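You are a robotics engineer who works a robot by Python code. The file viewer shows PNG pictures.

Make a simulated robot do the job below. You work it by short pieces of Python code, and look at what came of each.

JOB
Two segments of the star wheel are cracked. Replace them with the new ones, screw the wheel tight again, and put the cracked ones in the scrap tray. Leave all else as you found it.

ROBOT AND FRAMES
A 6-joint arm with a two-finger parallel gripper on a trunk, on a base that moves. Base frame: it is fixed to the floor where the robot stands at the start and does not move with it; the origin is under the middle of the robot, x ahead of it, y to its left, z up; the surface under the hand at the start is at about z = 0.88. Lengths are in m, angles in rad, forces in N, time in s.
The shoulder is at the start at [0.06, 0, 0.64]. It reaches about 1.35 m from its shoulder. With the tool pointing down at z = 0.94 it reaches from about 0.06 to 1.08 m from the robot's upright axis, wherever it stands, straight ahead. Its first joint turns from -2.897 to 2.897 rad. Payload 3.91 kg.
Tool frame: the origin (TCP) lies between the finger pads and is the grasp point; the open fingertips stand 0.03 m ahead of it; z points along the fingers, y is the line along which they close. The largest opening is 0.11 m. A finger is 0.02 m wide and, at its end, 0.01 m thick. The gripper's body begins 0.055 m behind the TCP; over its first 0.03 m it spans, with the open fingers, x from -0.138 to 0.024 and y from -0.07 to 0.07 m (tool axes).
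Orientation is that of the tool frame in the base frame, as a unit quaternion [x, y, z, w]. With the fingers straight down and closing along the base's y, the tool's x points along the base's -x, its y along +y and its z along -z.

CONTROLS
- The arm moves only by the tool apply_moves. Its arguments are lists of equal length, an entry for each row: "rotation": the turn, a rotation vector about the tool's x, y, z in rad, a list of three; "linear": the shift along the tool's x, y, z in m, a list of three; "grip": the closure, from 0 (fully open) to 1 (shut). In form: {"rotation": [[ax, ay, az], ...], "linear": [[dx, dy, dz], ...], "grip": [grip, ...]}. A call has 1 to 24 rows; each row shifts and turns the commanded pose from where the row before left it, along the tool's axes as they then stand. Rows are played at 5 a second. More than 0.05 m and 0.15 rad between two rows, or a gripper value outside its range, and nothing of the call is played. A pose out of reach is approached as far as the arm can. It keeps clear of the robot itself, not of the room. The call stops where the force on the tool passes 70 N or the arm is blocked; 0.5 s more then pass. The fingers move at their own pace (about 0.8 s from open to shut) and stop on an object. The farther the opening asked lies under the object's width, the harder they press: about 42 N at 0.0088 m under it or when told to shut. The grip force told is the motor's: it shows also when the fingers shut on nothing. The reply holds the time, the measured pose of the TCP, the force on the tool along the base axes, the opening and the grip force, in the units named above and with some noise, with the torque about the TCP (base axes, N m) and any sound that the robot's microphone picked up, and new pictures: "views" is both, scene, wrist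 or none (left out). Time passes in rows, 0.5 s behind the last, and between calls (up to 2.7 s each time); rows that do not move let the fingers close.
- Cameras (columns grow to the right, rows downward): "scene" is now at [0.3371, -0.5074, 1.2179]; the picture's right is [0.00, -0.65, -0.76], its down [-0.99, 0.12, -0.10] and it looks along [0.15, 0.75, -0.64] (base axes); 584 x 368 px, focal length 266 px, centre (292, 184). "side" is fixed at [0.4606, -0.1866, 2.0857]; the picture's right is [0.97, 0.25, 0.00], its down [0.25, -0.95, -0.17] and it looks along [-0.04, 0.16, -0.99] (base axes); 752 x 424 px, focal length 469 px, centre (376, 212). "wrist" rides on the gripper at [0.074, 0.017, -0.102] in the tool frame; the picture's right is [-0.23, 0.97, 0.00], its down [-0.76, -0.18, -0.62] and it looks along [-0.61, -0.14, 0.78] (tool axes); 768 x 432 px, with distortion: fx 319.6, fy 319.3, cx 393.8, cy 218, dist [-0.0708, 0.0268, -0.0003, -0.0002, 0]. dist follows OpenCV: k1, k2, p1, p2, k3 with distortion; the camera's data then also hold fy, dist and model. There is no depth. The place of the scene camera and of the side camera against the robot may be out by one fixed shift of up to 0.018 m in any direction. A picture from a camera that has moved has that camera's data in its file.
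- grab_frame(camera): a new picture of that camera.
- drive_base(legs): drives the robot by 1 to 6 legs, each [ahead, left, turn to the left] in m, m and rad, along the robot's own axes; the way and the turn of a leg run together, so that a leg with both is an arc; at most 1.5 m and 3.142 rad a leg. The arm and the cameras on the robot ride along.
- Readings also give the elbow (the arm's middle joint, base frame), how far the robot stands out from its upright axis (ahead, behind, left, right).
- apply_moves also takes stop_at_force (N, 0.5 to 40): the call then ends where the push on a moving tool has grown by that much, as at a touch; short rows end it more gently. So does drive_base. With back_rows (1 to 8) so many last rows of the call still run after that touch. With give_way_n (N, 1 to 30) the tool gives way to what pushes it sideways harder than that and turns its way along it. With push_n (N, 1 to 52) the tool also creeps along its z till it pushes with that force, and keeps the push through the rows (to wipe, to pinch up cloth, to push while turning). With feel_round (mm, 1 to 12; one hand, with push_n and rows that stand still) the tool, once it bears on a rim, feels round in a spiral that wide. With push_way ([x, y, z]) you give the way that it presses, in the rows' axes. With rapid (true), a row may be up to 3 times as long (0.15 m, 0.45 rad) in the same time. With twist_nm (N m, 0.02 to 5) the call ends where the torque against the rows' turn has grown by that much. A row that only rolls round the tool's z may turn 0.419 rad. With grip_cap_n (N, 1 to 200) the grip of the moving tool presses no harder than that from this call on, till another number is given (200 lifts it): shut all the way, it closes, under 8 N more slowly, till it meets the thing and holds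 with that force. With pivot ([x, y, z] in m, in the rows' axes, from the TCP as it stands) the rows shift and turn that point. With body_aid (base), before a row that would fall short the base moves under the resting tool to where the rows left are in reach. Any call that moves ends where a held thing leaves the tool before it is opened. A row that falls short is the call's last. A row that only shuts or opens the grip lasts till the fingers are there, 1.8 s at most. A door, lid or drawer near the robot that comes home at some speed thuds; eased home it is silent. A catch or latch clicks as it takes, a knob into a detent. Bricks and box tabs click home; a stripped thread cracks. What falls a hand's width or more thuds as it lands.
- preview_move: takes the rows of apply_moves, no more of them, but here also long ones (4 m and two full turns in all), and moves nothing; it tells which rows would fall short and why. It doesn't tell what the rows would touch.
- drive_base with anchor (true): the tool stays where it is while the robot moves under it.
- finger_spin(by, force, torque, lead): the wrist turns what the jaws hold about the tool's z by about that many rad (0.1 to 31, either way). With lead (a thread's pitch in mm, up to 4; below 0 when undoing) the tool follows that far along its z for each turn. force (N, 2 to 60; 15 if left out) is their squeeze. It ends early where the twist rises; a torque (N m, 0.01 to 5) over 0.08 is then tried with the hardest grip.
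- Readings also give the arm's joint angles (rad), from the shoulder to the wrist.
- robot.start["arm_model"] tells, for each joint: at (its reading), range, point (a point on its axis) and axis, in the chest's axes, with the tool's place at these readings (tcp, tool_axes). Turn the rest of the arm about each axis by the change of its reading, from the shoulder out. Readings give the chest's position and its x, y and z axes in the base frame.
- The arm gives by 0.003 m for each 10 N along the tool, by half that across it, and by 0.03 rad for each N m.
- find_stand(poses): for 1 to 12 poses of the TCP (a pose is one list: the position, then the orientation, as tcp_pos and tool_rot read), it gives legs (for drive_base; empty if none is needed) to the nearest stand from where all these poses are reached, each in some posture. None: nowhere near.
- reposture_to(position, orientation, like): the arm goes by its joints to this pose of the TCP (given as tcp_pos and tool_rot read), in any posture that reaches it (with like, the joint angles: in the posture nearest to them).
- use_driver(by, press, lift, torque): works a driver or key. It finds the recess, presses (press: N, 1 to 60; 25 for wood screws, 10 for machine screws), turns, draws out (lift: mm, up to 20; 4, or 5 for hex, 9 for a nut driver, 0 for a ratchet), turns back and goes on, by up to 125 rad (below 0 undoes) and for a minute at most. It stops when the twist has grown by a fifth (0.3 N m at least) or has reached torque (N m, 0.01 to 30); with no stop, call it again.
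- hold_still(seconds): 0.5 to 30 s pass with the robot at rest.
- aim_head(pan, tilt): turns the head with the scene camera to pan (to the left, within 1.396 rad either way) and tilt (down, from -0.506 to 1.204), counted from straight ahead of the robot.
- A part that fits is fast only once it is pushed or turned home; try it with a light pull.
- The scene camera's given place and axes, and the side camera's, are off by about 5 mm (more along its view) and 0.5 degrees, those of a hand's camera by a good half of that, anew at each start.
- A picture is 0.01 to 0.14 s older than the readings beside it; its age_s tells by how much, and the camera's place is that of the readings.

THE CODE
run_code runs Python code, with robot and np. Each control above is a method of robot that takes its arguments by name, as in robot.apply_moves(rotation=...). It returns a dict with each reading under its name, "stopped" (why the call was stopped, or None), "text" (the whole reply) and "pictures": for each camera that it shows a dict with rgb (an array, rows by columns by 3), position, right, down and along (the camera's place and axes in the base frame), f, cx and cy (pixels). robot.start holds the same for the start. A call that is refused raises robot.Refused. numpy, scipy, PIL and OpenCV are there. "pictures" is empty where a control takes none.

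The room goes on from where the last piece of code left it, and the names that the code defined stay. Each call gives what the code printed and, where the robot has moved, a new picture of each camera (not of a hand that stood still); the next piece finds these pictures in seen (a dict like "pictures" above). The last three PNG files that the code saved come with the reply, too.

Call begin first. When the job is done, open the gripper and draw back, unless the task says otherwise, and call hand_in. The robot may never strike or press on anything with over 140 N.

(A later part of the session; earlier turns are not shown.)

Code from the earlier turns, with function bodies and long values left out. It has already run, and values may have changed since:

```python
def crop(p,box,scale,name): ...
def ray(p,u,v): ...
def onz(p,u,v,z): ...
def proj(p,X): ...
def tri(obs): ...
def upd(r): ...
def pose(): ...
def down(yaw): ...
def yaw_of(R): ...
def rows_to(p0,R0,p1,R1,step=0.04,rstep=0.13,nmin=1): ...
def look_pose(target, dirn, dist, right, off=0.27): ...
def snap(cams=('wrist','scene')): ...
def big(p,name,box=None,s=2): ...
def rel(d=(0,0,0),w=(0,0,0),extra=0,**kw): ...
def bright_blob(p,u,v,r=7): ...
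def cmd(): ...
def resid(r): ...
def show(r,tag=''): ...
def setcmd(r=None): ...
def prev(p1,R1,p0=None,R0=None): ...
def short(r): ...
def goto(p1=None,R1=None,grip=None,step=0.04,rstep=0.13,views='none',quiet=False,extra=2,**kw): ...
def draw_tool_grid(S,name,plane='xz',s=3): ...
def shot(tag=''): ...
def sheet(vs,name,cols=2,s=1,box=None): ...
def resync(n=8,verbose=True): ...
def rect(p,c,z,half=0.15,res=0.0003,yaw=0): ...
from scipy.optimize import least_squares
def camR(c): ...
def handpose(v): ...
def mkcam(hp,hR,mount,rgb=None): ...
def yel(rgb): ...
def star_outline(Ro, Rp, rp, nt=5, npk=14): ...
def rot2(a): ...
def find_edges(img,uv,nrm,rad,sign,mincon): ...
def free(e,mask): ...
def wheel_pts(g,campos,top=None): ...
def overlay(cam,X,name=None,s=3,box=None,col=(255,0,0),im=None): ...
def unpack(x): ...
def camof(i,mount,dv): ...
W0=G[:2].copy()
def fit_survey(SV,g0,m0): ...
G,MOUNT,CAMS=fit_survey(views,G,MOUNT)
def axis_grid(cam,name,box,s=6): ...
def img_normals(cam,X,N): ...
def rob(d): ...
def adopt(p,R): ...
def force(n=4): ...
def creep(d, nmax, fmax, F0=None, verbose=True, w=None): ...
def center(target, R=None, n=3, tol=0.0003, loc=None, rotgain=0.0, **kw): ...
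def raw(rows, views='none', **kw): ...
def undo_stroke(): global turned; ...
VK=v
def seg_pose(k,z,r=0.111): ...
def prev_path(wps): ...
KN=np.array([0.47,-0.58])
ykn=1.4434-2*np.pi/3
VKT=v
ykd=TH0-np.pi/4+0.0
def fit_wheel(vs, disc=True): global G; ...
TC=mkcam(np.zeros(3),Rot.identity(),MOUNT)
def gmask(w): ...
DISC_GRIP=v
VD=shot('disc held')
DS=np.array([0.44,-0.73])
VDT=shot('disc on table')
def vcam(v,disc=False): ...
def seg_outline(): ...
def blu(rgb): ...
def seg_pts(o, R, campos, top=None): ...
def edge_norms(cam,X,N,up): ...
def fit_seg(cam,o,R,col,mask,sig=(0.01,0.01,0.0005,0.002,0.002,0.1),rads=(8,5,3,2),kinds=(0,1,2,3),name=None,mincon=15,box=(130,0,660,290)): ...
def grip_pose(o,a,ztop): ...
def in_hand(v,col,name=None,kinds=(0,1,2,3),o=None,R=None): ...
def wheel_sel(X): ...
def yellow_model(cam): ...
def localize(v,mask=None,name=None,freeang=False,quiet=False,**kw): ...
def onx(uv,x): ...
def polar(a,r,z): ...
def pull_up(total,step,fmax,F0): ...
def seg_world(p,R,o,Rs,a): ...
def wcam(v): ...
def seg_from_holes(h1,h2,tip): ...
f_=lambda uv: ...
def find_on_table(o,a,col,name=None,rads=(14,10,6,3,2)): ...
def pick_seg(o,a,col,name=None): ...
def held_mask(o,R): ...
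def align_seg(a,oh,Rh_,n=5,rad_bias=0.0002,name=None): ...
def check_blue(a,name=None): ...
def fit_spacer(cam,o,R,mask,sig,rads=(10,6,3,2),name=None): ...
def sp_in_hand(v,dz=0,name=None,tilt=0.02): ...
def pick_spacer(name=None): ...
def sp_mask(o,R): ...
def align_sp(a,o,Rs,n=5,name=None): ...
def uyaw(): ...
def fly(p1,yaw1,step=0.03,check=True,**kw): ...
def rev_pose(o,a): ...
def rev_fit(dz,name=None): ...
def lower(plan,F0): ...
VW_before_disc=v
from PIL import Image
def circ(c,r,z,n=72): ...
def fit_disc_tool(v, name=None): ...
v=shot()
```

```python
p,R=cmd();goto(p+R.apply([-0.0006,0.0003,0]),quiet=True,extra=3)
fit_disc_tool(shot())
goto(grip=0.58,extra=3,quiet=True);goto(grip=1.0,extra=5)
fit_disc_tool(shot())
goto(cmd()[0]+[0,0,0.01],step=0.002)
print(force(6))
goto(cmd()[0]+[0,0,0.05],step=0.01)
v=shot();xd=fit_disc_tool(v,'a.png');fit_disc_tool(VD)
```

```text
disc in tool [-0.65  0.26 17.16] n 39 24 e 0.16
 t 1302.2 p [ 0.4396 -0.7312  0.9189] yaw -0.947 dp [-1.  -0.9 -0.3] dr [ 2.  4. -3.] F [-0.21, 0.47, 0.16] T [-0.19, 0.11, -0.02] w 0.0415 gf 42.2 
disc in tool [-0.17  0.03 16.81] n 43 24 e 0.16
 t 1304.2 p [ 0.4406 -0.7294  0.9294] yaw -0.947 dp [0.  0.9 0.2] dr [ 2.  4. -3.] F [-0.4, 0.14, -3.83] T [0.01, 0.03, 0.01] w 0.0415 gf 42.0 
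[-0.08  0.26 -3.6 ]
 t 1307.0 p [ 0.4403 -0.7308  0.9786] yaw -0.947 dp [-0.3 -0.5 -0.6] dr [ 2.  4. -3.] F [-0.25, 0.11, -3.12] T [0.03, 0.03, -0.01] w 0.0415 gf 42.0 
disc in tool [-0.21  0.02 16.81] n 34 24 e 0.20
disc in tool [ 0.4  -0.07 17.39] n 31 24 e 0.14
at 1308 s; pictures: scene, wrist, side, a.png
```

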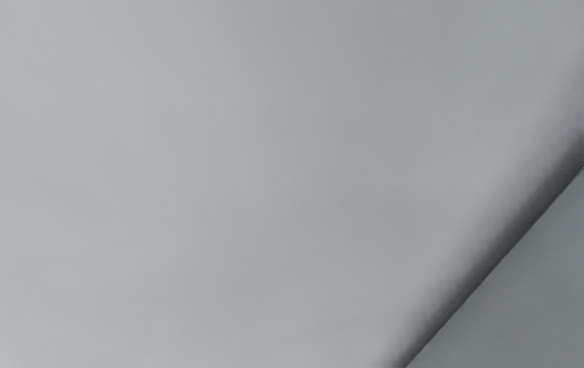

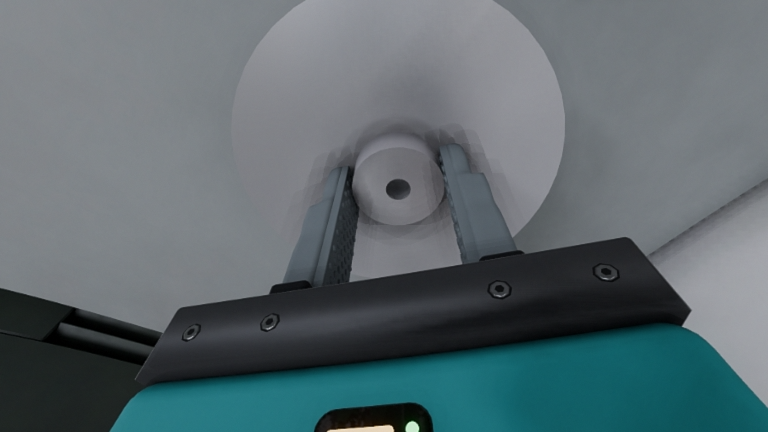

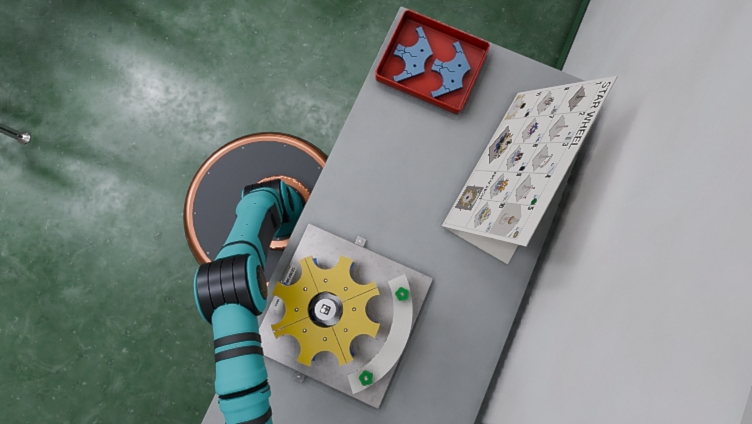

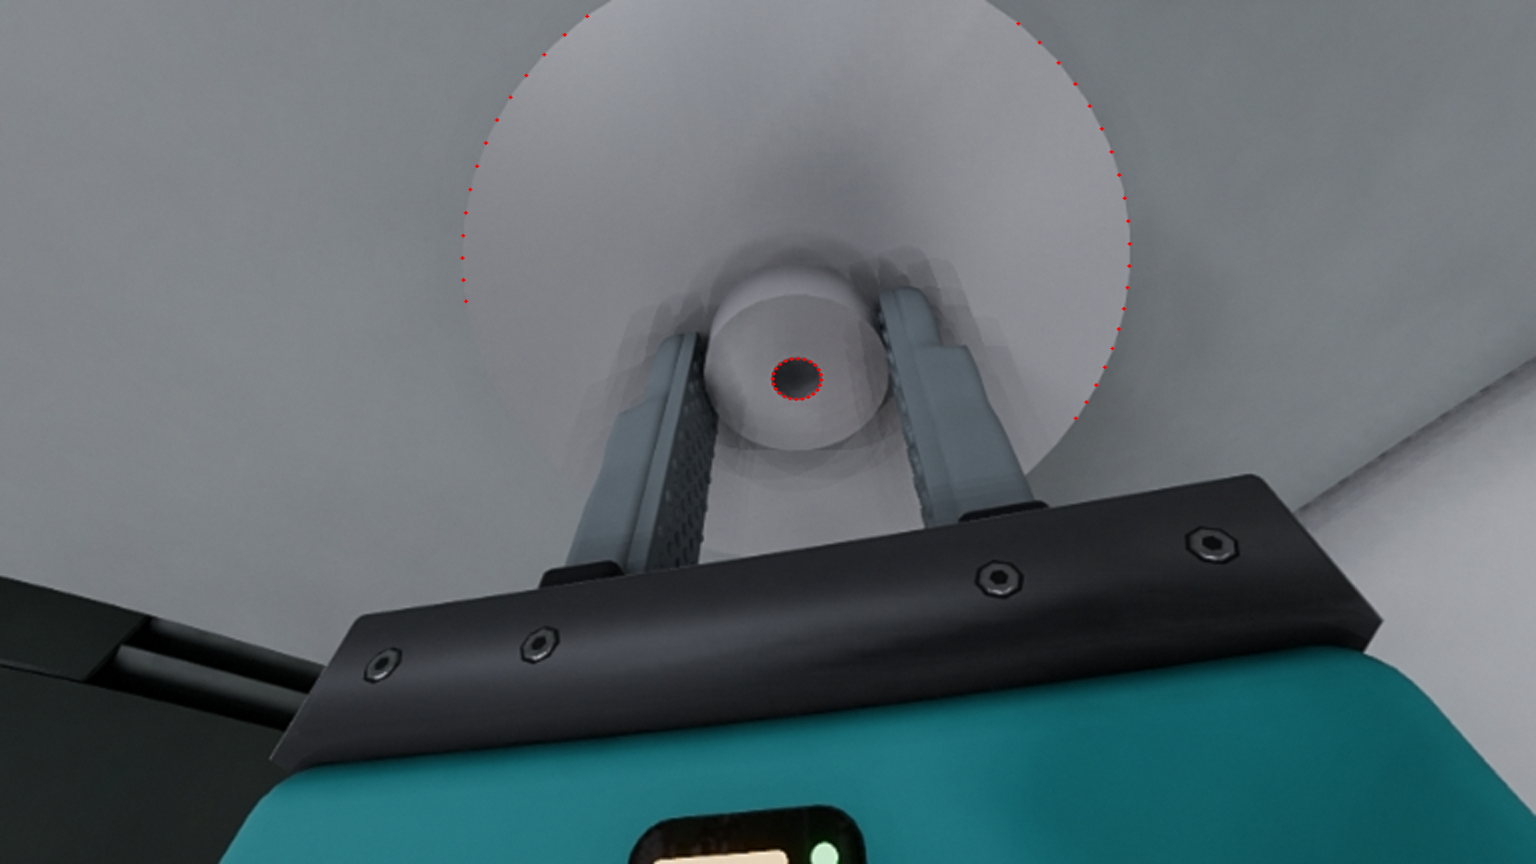

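```python
import cv2
def discmask(xd):
    uv=proj(dict(TC),np.r_[circ(xd[:2],0.082,xd[2]+0.016),circ(xd[:2],0.082,xd[2]+0.022)])
    m=np.zeros((432,768),np.uint8);cv2.fillConvexPoly(m,cv2.convexHull(uv.astype(np.int32)),1);return m>0
DM=discmask(xd)
goto([DS[0],DS[1],1.14],down(ykd),step=0.02,quiet=True)
fly([W0[0],W0[1],1.14],ykd,step=0.025)
goto([W0[0],W0[1],1.108],down(ykd),step=0.008)
for i in range(4): goto(quiet=True)
resync(5)
goto([W0[0],W0[1],1.106],down(ykd),step=0.008,extra=3)
v=shot();xd=fit_disc_tool(v);print(gmask(v['w']).dtype)
pt,Rt=localize(v,mask=DM,name='a.png',freeang=True);print(pt,pt+Rt.apply(xd+[0,0,0.022]),W0)
```

```text
t 1314.7 p [ 0.3562 -0.2432  1.1386] yaw -0.950 dp [-0.1  2.1 -1.4] dr [ 1.  2. -6.] F [0.07, 0.59, -3.61] T [0.01, -0.02, -0.03] w 0.0415 gf 42.2 
 t 1315.9 p [ 0.3577 -0.2432  1.1085] yaw -0.950 dp [1.4 2.1 0.5] dr [ 1.  2. -6.] F [0.41, 0.06, -4.08] T [-0.02, 0.01, 0.02] w 0.0415 gf 42.1 
resync 5 [ 1.29  1.51  0.14  0.21  3.93 -5.12] sd [0.05 0.42 0.29 0.35 1.08 0.37]
 t 1320.2 p [ 0.3578 -0.2461  1.1051] yaw -0.941 dp [ 1.5 -0.8 -0.9] dr [2. 4. 3.] F [0.17, -0.1, -3.59] T [0.03, -0.02, 0.01] w 0.0415 gf 42.5 
disc in tool [-0.18  0.01 16.78] n 33 24 e 0.18
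uint8
loc n 38 e 0.12 true-cmd [ 0.11 -0.47 -0.9 ] [0.2 2.9 3.6] vs readings [-1.   0.3 -0.5 -0.4  1.   0.  -2.9]
[ 0.3565 -0.2457  1.1051] [ 0.3565 -0.2459  1.0663] [ 0.3563 -0.2453]
at 1321 s; pictures: scene, wrist, side, a.png
```

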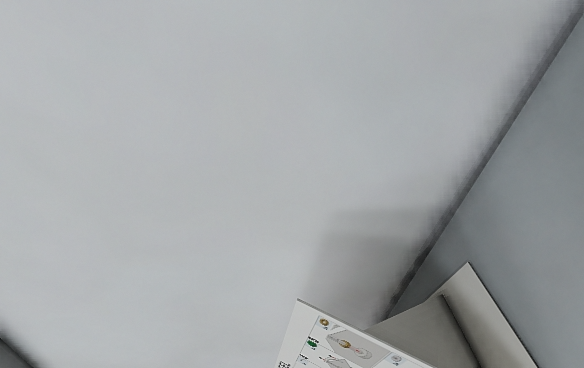

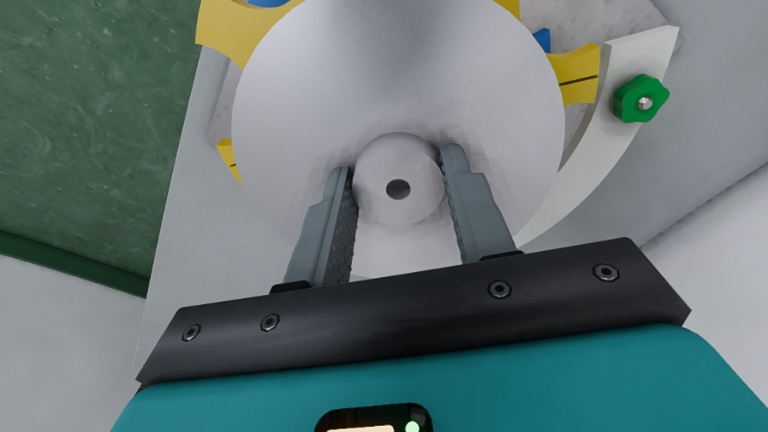

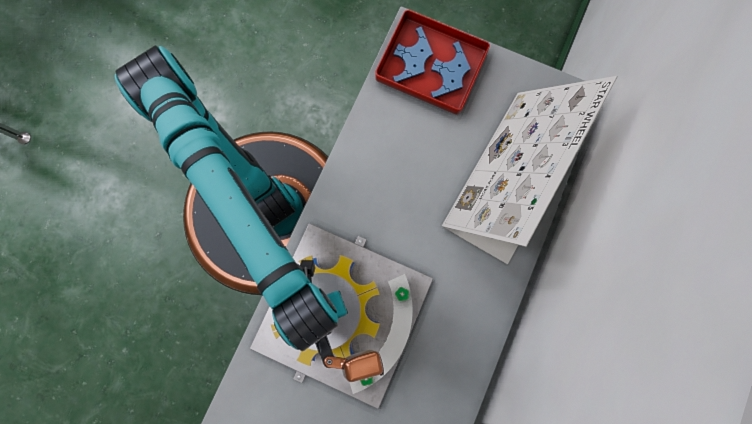

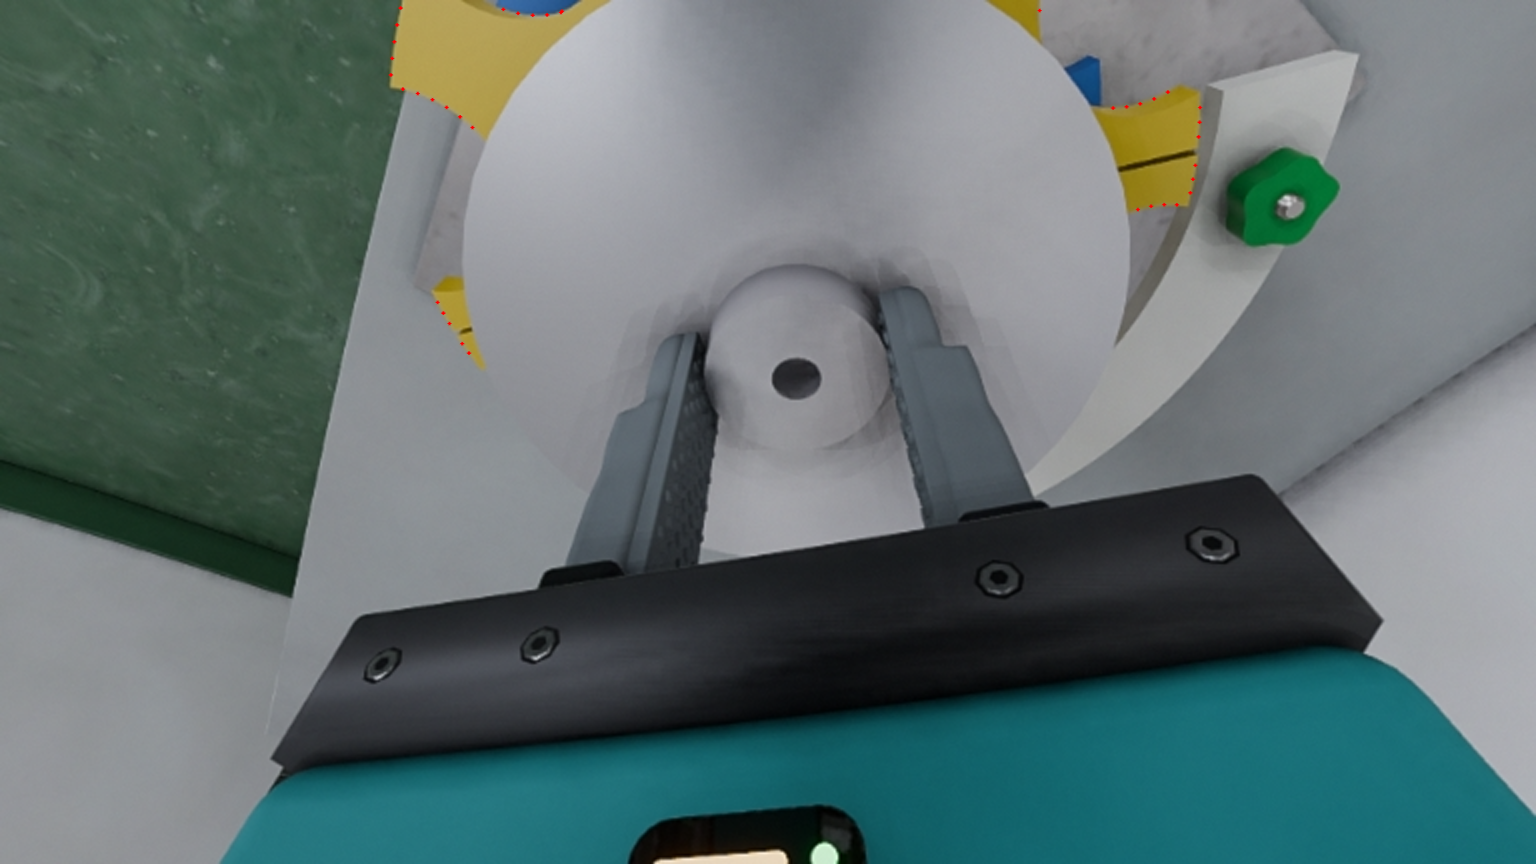

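```python
vv=VW_before_disc;pp,RR=localize(vv,freeang=True)
cam=mkcam(pp,RR,MOUNT,vv['rgb'])
def zoom(cam,X,box,s,name):
    x0,y0,x1,y1=box
    im=np.array(Image.fromarray(cam['rgb']).crop(box).resize(((x1-x0)*s,(y1-y0)*s),Image.BICUBIC))
    for u,w in proj(cam,X): cv2.circle(im,(int(round((u-x0+0.5)*s)),int(round((w-y0+0.5)*s))),2,(255,0,0),-1)
    Image.fromarray(im).save(name)
zoom(cam,np.r_[circ(W0,0.005,1.060,16),circ(W0,0.005,1.011,16)],(355,55,440,135),10,'a.png')
pp,RR=DISC_GRIP['mp'],DISC_GRIP['mR']
zoom({**dict(TC),'rgb':DISC_GRIP['rgb']},np.r_[circ([0,0],0.005,-0.0095,16),circ([0,0],0.0055,0.0175,16)],(355,160,440,240),10,'b.png')
```

```text
loc n 250 e 0.17 true-cmd [-0.32 -1.02 -0.61] [-3.5  1.8  5. ] vs readings [ 0.4  0.1 -0.5 -1.5  0.4  0.  -2. ]
at 1321 s; pictures: a.png, b.png
```

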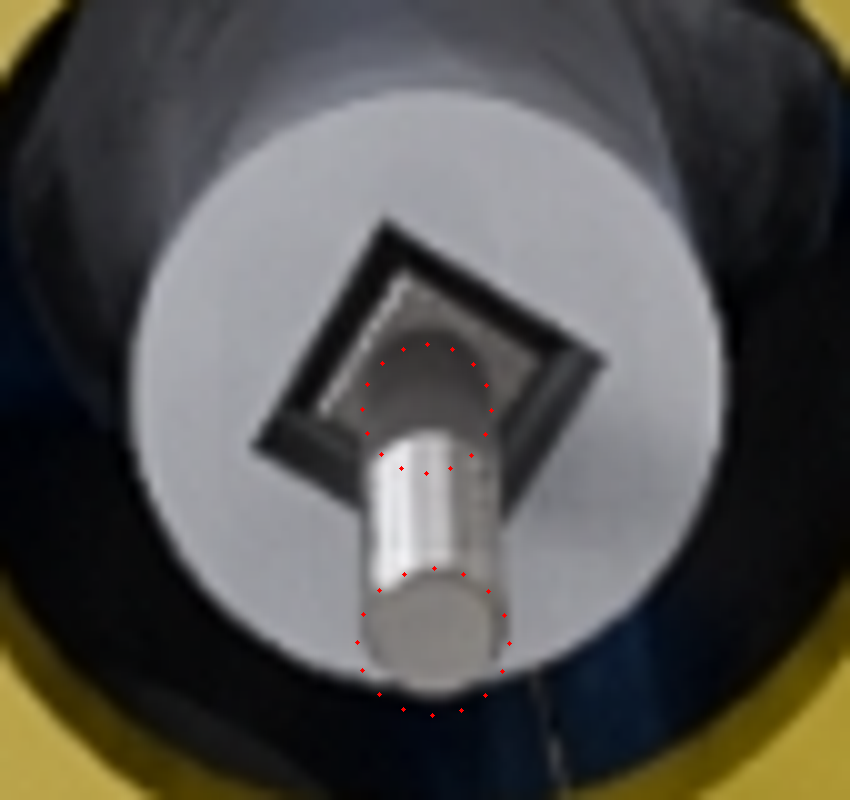

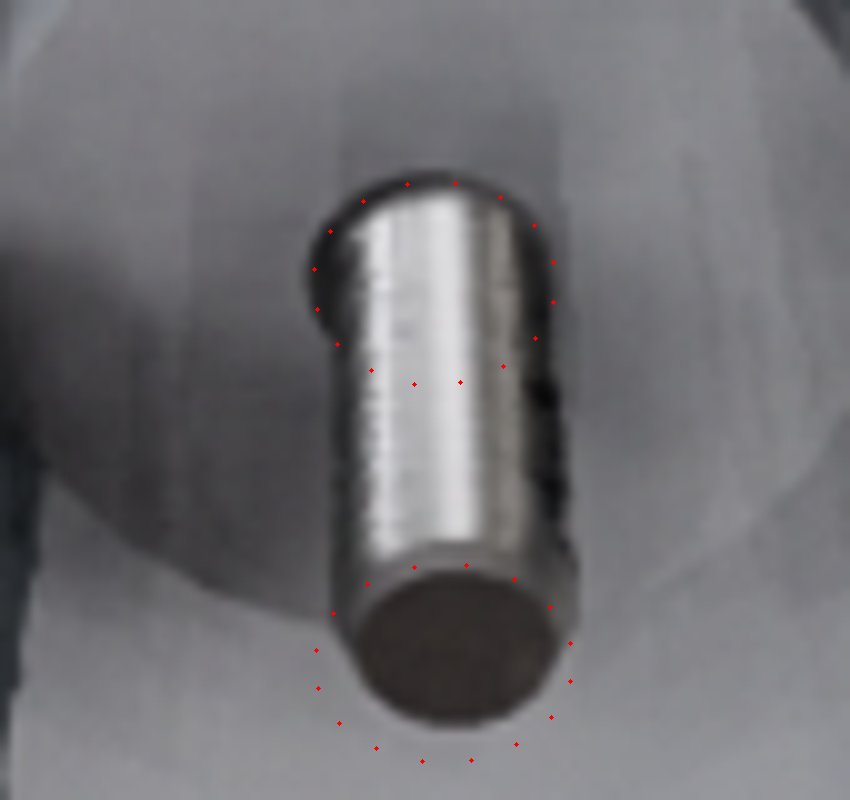

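```python
goto([W0[0]-0.0002,W0[1]+0.0004,1.103],quiet=True,extra=3)
v=shot();pt,Rt=localize(v,mask=DM,freeang=True);print(pt+Rt.apply(xd+[0,0,0.022]))
F0=force(8);print(F0)
print(lower([(0.001,8,3.0),(0.003,3,3.0)],F0))
```

```text
loc n 40 e 0.15 true-cmd [ 0.01  0.21 -1.03] [0.6 3.3 4.5] vs readings [ 0.7  0.  -0.3 -0.4  0.   0.  -1.7]
[ 0.3561 -0.2448  1.0632]
[ 0.04 -0.06 -3.84]
  z 1.1020 read [0.3552, -0.2461, 1.1016] dF [ 0.2  0.4 -0. ] T [0.0, 0.03, -0.05] w 0.0415
  z 1.1010 read [0.3546, -0.245, 1.0996] dF [-0.1  0.   0.4] T [0.02, -0.01, 0.02] w 0.0415
  z 1.1000 read [0.3547, -0.2462, 1.0982] dF [-0.   0.2  0. ] T [0.03, -0.01, -0.02] w 0.0415
  z 1.0990 read [0.3562, -0.2442, 1.0976] dF [ 0.  -0.1  0.2] T [0.03, 0.0, -0.05] w 0.0415
  z 1.0980 read [0.3551, -0.2444, 1.0962] dF [-0.2  0.2 -0.2] T [0.0, 0.01, -0.01] w 0.0415
  z 1.0970 read [0.3551, -0.2445, 1.0963] dF [-0.   0.1  0.3] T [0.02, -0.04, 0.0] w 0.0415
  z 1.0960 read [0.3552, -0.2455, 1.0959] dF [-0.4  0.2 -0.1] T [-0.02, 0.0, 0.02] w 0.0415
  z 1.0950 read [0.3567, -0.2457, 1.0928] dF [-0.2  0.2  0.3] T [-0.01, -0.01, -0.04] w 0.0415
  z 1.0920 read [0.3557, -0.2454, 1.0898] dF [-0.2 -0.1  0.1] T [-0.01, -0.02, 0.0] w 0.0415
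  z 1.0890 read [0.3549, -0.2436, 1.0873] dF [-0.3  0.3  0.1] T [0.03, -0.02, -0.01] w 0.0415
  z 1.0860 read [0.3549, -0.2434, 1.0842] dF [ 0.  -0.1  0.1] T [-0.02, 0.01, -0.01] w 0.0415
False
at 1336 s; pictures: scene, wrist, side
```

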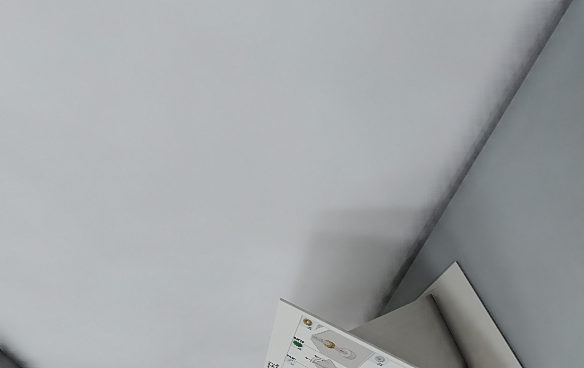

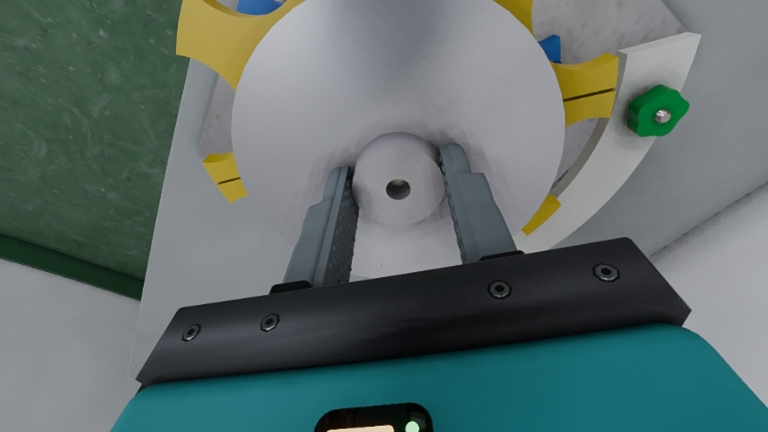

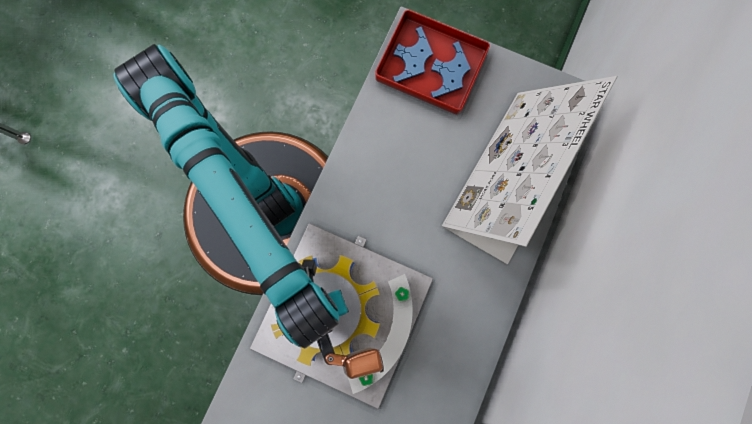

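```python
print(lower([(0.003,10,3.0),(0.001,3,4.0),(0.0006,8,4.5)],F0))
v=shot();xd=fit_disc_tool(v);pt,Rt=localize(v,mask=DM,freeang=True,name='a.png');print(pt,pt+Rt.apply(xd),v['dth'])
xo=fit_disc_tool(DISC_GRIP);po,Ro=localize(DISC_GRIP,mask=DM,freeang=True);print('orig',po,po+Ro.apply(xo),DISC_GRIP['dth'])
```

```text
z 1.0830 read [0.3568, -0.2451, 1.0806] dF [0.3 0.2 0.2] T [0.0, -0.02, 0.0] w 0.0415
  z 1.0800 read [0.3559, -0.2453, 1.0796] dF [0.  0.1 0.1] T [0.03, -0.03, 0.0] w 0.0415
  z 1.0770 read [0.3559, -0.2457, 1.0757] dF [0.2 0.2 0.3] T [0.01, -0.03, -0.02] w 0.0415
  z 1.0740 read [0.3555, -0.2443, 1.0731] dF [-0.1  0.2 -0.1] T [-0.01, 0.0, -0.01] w 0.0415
  z 1.0710 read [0.3556, -0.244, 1.0701] dF [-0.1  0.  -0.1] T [-0.01, -0.04, -0.02] w 0.0415
  z 1.0680 read [0.356, -0.2447, 1.0673] dF [-0.2  0.3  0.2] T [0.03, 0.02, 0.01] w 0.0415
  z 1.0650 read [0.3564, -0.2457, 1.064] dF [ 0.1 -0.3 -0. ] T [-0.03, -0.01, 0.03] w 0.0415
  z 1.0620 read [0.356, -0.2461, 1.0609] dF [-0.3 -0.   0.3] T [-0.02, -0.02, 0.01] w 0.0415
  z 1.0590 read [0.3556, -0.2454, 1.0573] dF [0.1 0.1 0.1] T [0.0, -0.01, 0.0] w 0.0415
  z 1.0560 read [0.3553, -0.2448, 1.0543] dF [ 0.1 -0.3  0. ] T [-0.02, 0.02, -0.01] w 0.0415
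  z 1.0550 read [0.3563, -0.2445, 1.0534] dF [-0.   0.1  0.1] T [0.02, -0.01, 0.0] w 0.0415
  z 1.0540 read [0.3563, -0.2445, 1.0535] dF [0.1 0.1 0.3] T [0.04, -0.01, 0.0] w 0.0415
  z 1.0530 read [0.3559, -0.2442, 1.0527] dF [0.2 0.1 0.4] T [-0.01, 0.0, 0.0] w 0.0415
  z 1.0524 read [0.3557, -0.2456, 1.0506] dF [ 0.  -0.2  0.1] T [0.0, -0.01, -0.01] w 0.0415
  z 1.0518 read [0.3548, -0.2451, 1.0495] dF [-0.  0. -0.] T [0.03, 0.02, -0.02] w 0.0415
  z 1.0512 read [0.3549, -0.2451, 1.0495] dF [0.2 0.  0.2] T [0.0, -0.01, 0.0] w 0.0415
  z 1.0506 read [0.3553, -0.2446, 1.0495] dF [-0.7 -0.2  3. ] T [0.02, -0.02, -0.01] w 0.0415
  z 1.0500 read [0.3552, -0.2446, 1.0495] dF [ 0.6 -0.5  3.4] T [0.06, -0.03, 0.03] w 0.0415
  z 1.0494 read [0.355, -0.2446, 1.0494] dF [ 1.5 -0.   6.5] T [0.02, -0.02, 0.0] w 0.0415
True
disc in tool [-0.17  0.03 16.7 ] n 43 18 e 0.18
loc n 102 e 0.16 true-cmd [0.5  0.3  0.61] [0.1 4.  4.2] vs readings [ 1.3 -0.1 -0.  -0.4  1.4  0.  -2. ]
[ 0.3566 -0.2446  1.05  ] [ 0.3567 -0.2447  1.0333] -0.00197678301490301
disc in tool [ 0.43 -0.05 17.28] n 43 17 e 0.19
loc n 99 e 0.09 true-cmd [-0.18 -0.36  0.6 ] [1.2 1.2 0.7] vs readings [  0.8   0.2   0.2  -1.    0.4   0.  -20.8]
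orig [ 0.3562 -0.2456  1.0506] [ 0.3559 -0.2453  1.0333] -0.020810840728668616
at 1357 s; pictures: scene, wrist, side, a.png
```

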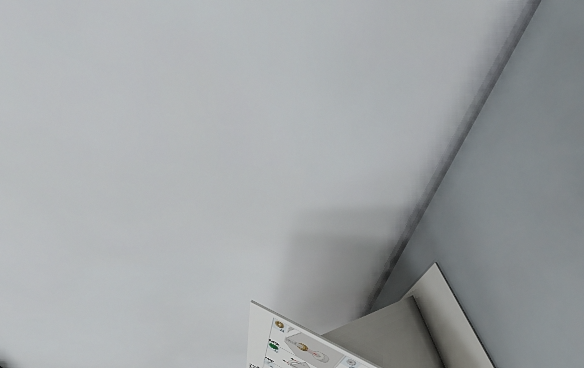

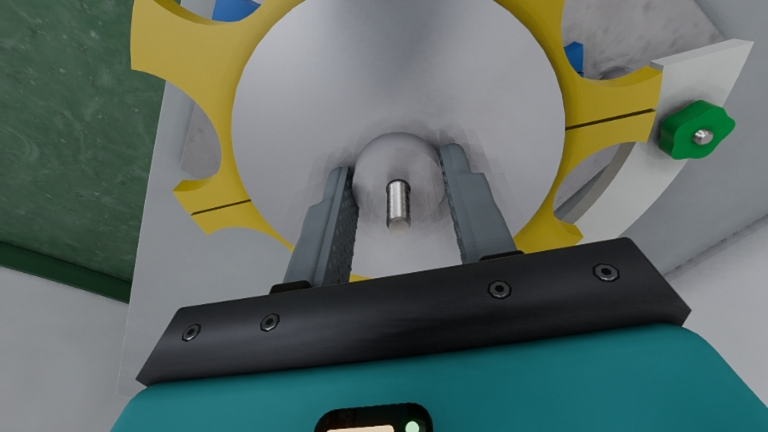

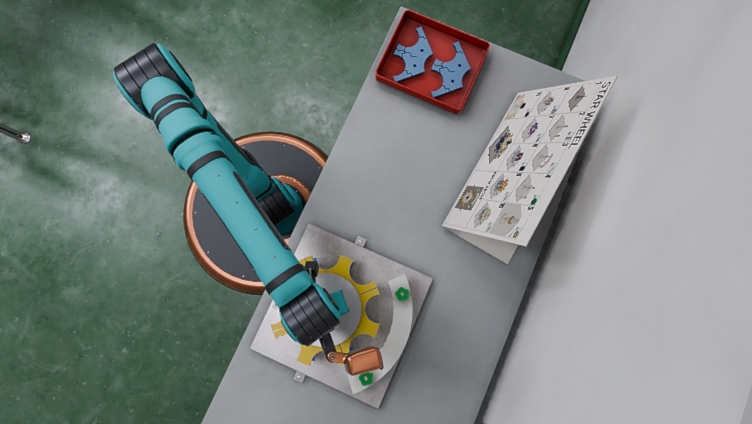

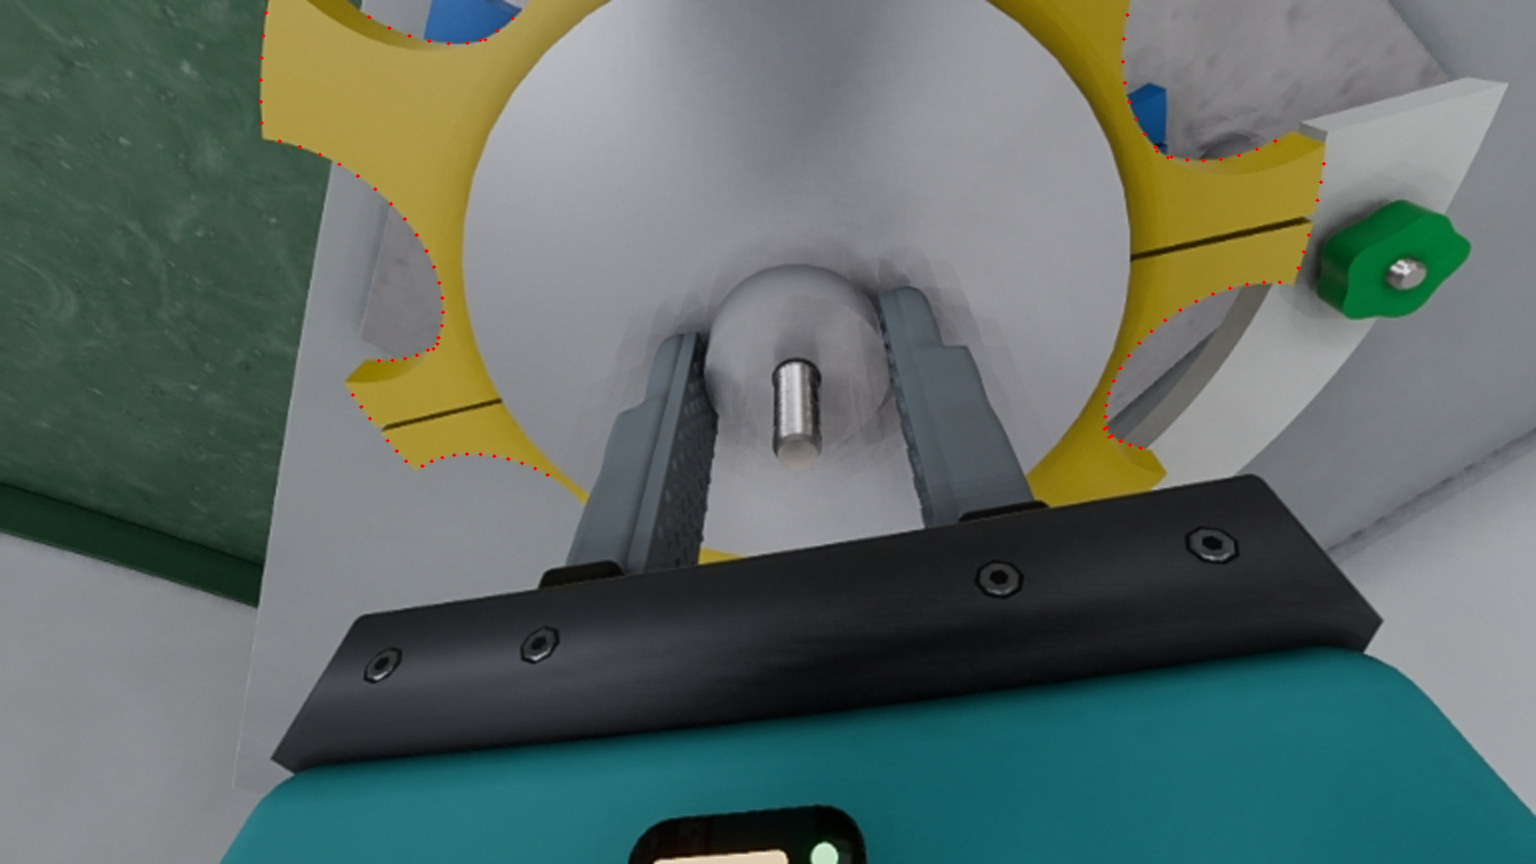

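```python
goto(cmd()[0]+[0,0,0.0006],quiet=True);goto(grip=0.55,extra=3,quiet=True);goto(grip=0.3,extra=3)
goto(cmd()[0]+[0,0,0.02],step=0.005,quiet=True);goto([W0[0],W0[1],1.14],step=0.02)
VW_disc=shot()
fly([KN[0],KN[1],1.14],ykn,grip=0.3)
goto([KN[0],KN[1],0.97],down(ykn),step=0.03)
for i in range(4): goto(quiet=True)
resync(5)
goto([KN[0],KN[1],0.95],down(ykn),step=0.01)
v=shot()
overlay(wcam(v),np.r_[circ(KN,0.026,0.9035),circ(KN,0.005,0.9035,12)],'a.png',2)
Image.fromarray(np.vstack([VK['rgb'],VKT['rgb']])).save('b.png');Image.fromarray(VW_disc['rgb']).save('c.png')
print(VKT['cp'],VKT['mp'],VKT['w'])
```

```text
t 1360.8 p [ 0.3565 -0.2441  1.0497] yaw -0.940 dp [ 0.4  0.8 -0.3] dr [2. 4. 4.] F [-0.11, 0.11, -0.05] T [0.05, -0.04, 0.0] w 0.0766 gf 0.1 
 t 1363.6 p [ 0.3544 -0.2441  1.1398] yaw -0.941 dp [-1.9  1.2 -0.2] dr [-1. -2.  3.] F [-0.24, 0.28, 0.64] T [-0.03, -0.04, 0.01] w 0.0766 gf 0.1 
 t 1367.1 p [ 0.4707 -0.5811  1.1393] yaw -0.652 dp [ 0.7 -1.1 -0.7] dr [-2. -6. -1.] F [0.37, -0.68, 0.53] T [0.0, -0.02, 0.01] w 0.0766 gf 0.0 
 t 1369.4 p [ 0.4709 -0.5808  0.9685] yaw -0.652 dp [ 0.9 -0.8 -1.5] dr [-2. -6. -1.] F [-0.01, 0.05, -0.22] T [0.01, -0.03, 0.02] w 0.0766 gf 0.1 
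resync 5 [-0.08  0.36  1.06 -1.92 -5.69 -0.73] sd [0.49 0.58 1.28 0.   0.   0.  ]
 t 1373.3 p [ 0.4704 -0.5815  0.9503] yaw -0.651 dp [ 0.4 -1.5  0.3] dr [ 5.  3. -0.] F [0.5, -0.05, -0.1] T [0.0, 0.02, -0.03] w 0.0766 gf 0.1 
[ 0.47  -0.58   0.915] [ 0.4694 -0.5808  0.9152] 0.0771
at 1374 s; pictures: scene, wrist, side, a.png, b.png, c.png
```

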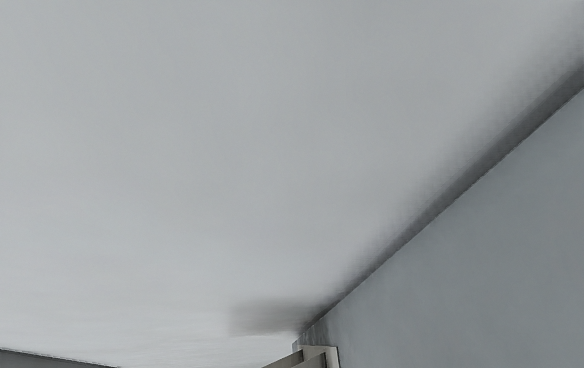

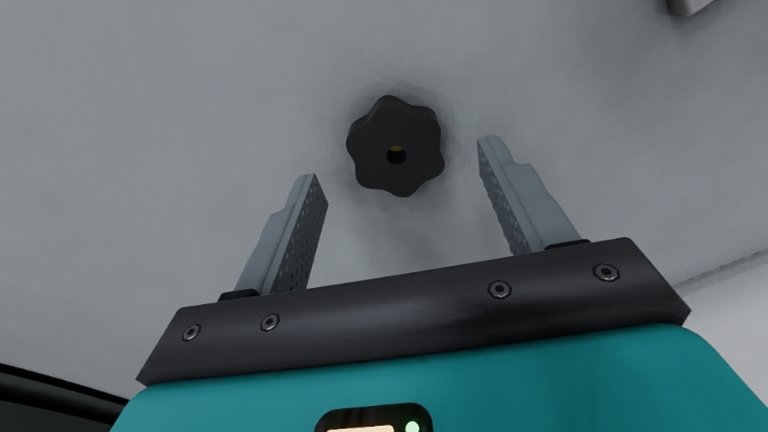

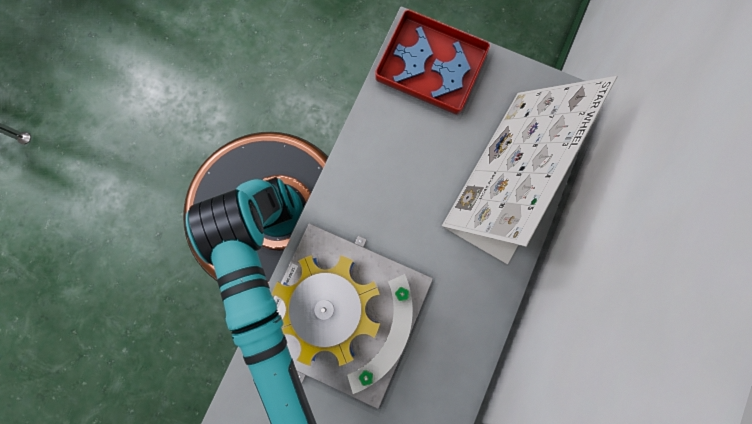

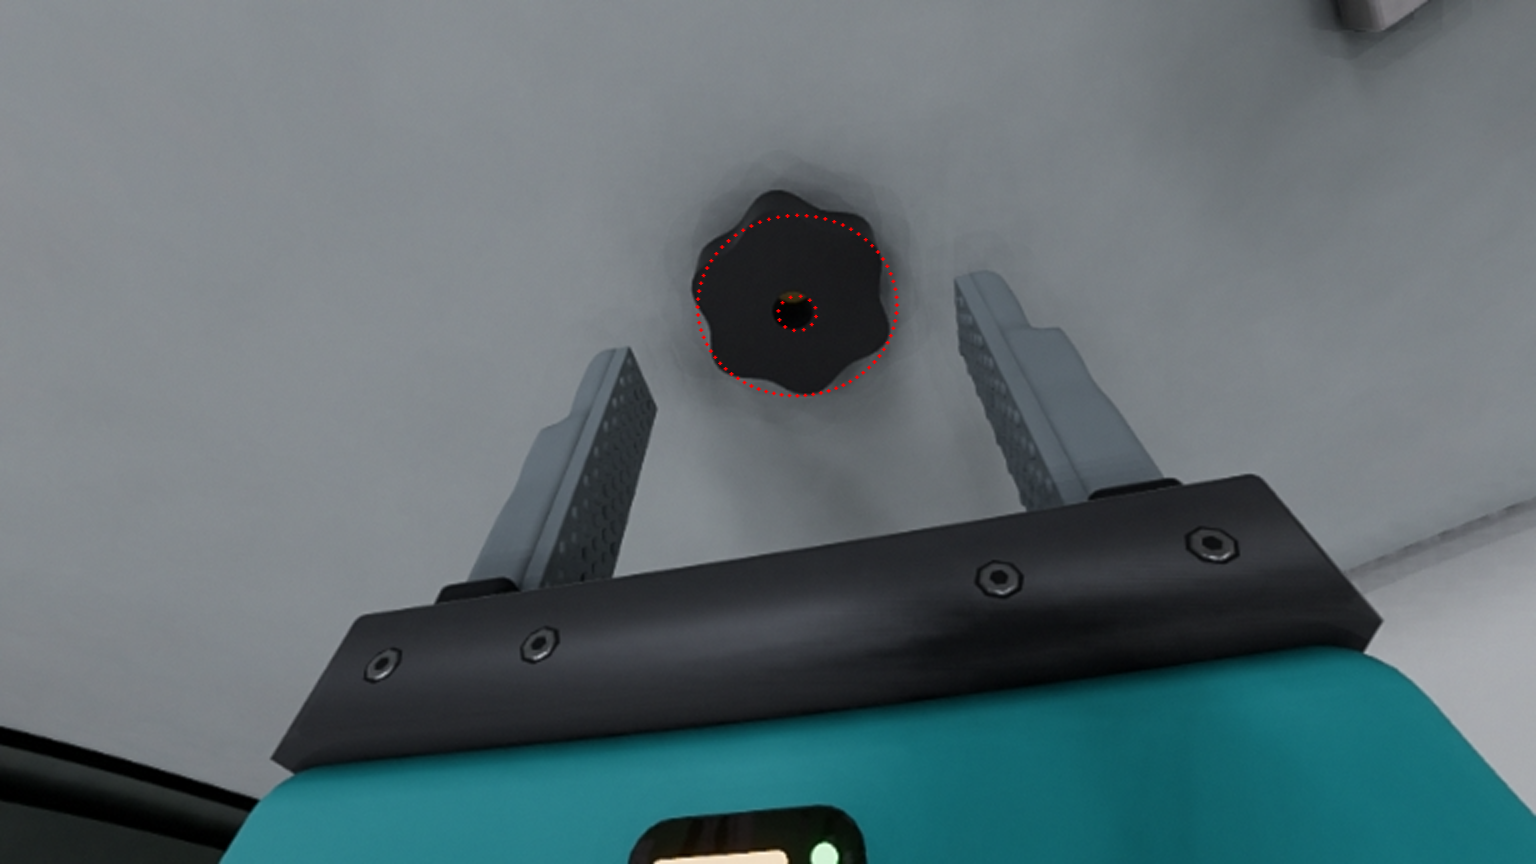

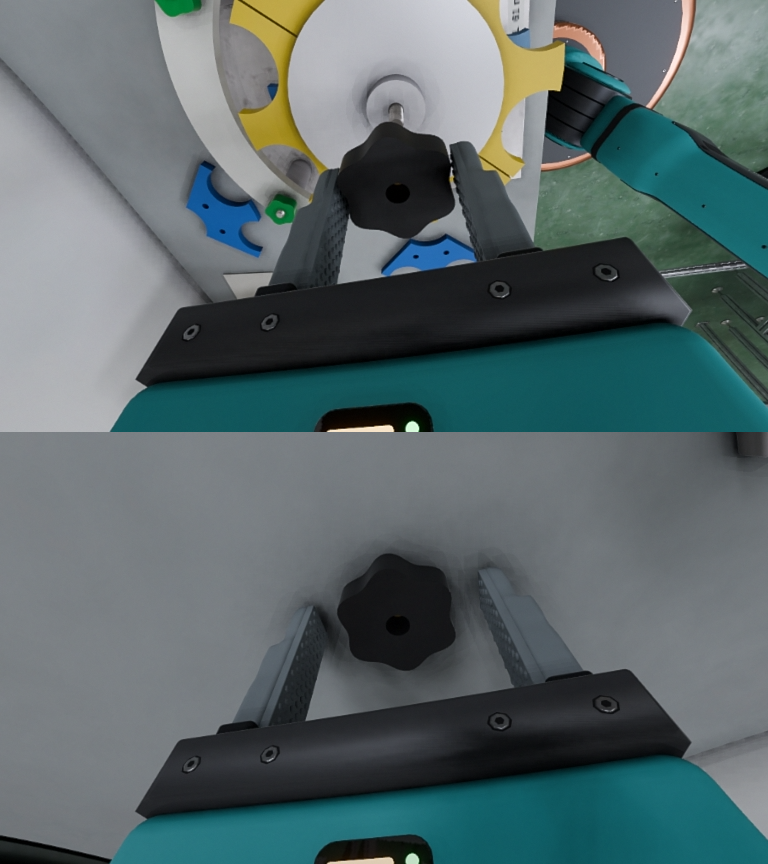

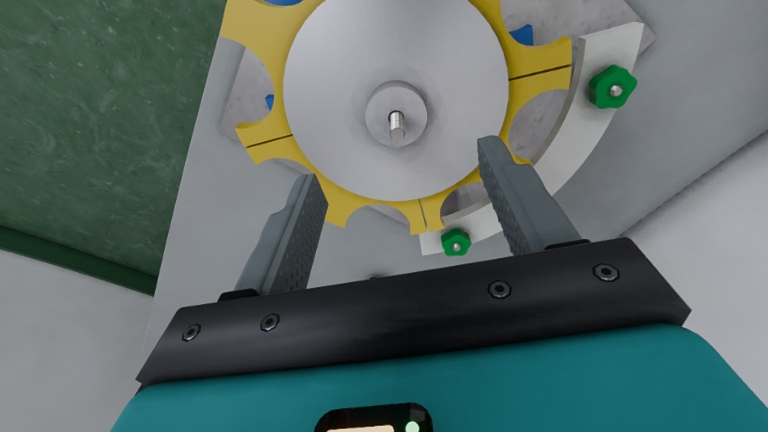

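```python
def knob_outline(x,z,n=96):
    a=np.linspace(0,2*np.pi,n,endpoint=False);r=x[4]+x[5]*np.cos(6*(a-x[3]));dr=-6*x[5]*np.sin(6*(a-x[3]))
    X=np.c_[x[0]+r*np.cos(a),x[1]+r*np.sin(a),np.full(n,z)]
    N=np.c_[r*np.cos(a)+dr*np.sin(a),r*np.sin(a)-dr*np.cos(a),0*a];N/=np.linalg.norm(N,axis=1)[:,None]
    return X,N
def fit_knob_tool(v,name=None,x0=None,fixed=False):
    cam=dict(TC);cam['rgb']=v['rgb'];g=v['rgb'].astype(float).mean(2);m=gmask(v['w'])
    x=np.array([0,0,0.0115,np.pi/2,0.0238,0.0018,0.016]) if x0 is None else np.array(x0,float);xi=x.copy()
    b=np.linspace(0,2*np.pi,24,endpoint=False)
    def model(x,sel):
        X,N=knob_outline(x,x[2]);X[sel,2]+=x[6];return X,N
    for rad in (6,3,2,2):
        X,N=knob_outline(x,x[2]);sel=((cam['position']-X)*N).sum(1)>0
        X,N=model(x,sel);uv,nn=edge_norms(cam,X,N,np.array([0,0,-1.]))
        e,ok=find_edges(g,uv,nn,rad,1,5);ok&=free(uv,m)&free(e,m)
        res=lambda x:((proj(cam,model(x,sel)[0][ok])-e[ok])*nn[ok]).sum(1)
        x=least_squares(lambda x:np.r_[rob(res(x)/0.4),(x[4:]-xi[4:])/(1e-6 if fixed else 0.002),(x[2]-xi[2])/0.0005],x,x_scale=1e-3).x
    if name: zoom(cam,np.r_[model(x,sel)[0][ok],circ(x[:2],0.0055,x[2],16)],(320,105,480,250),6,name)
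    print('knob in tool',(x*1000).round(2),'n',ok.sum(),'e %.2f'%np.median(abs(res(x))))
    return x
goto([KN[0],KN[1],0.9155],down(ykn),step=0.005,extra=4)
v=shot()
xk0=fit_knob_tool(VKT,'b.png');xk=fit_knob_tool(v,'a.png',x0=xk0,fixed=True);fit_knob_tool(VK,'c.png',x0=xk0,fixed=True)
```

```text
t 1376.1 p [ 0.4708 -0.5814  0.9148] yaw -0.651 dp [ 0.8 -1.4 -0.7] dr [ 5.  3. -0.] F [0.21, -0.16, 0.0] T [0.0, -0.02, -0.04] w 0.0766 gf 0.1 
knob in tool [   1.27    0.05   11.48 1597.19   24.8    -2.09   15.93] n 93 e 0.07
knob in tool [   2.09   -0.13   11.56 1598.58   24.8    -2.09   15.93] n 93 e 0.06
knob in tool [   0.8    -0.14   12.32 1598.9    24.8    -2.09   15.93] n 65 e 0.06
at 1377 s; pictures: scene, wrist, side, b.png, a.png, c.png
```

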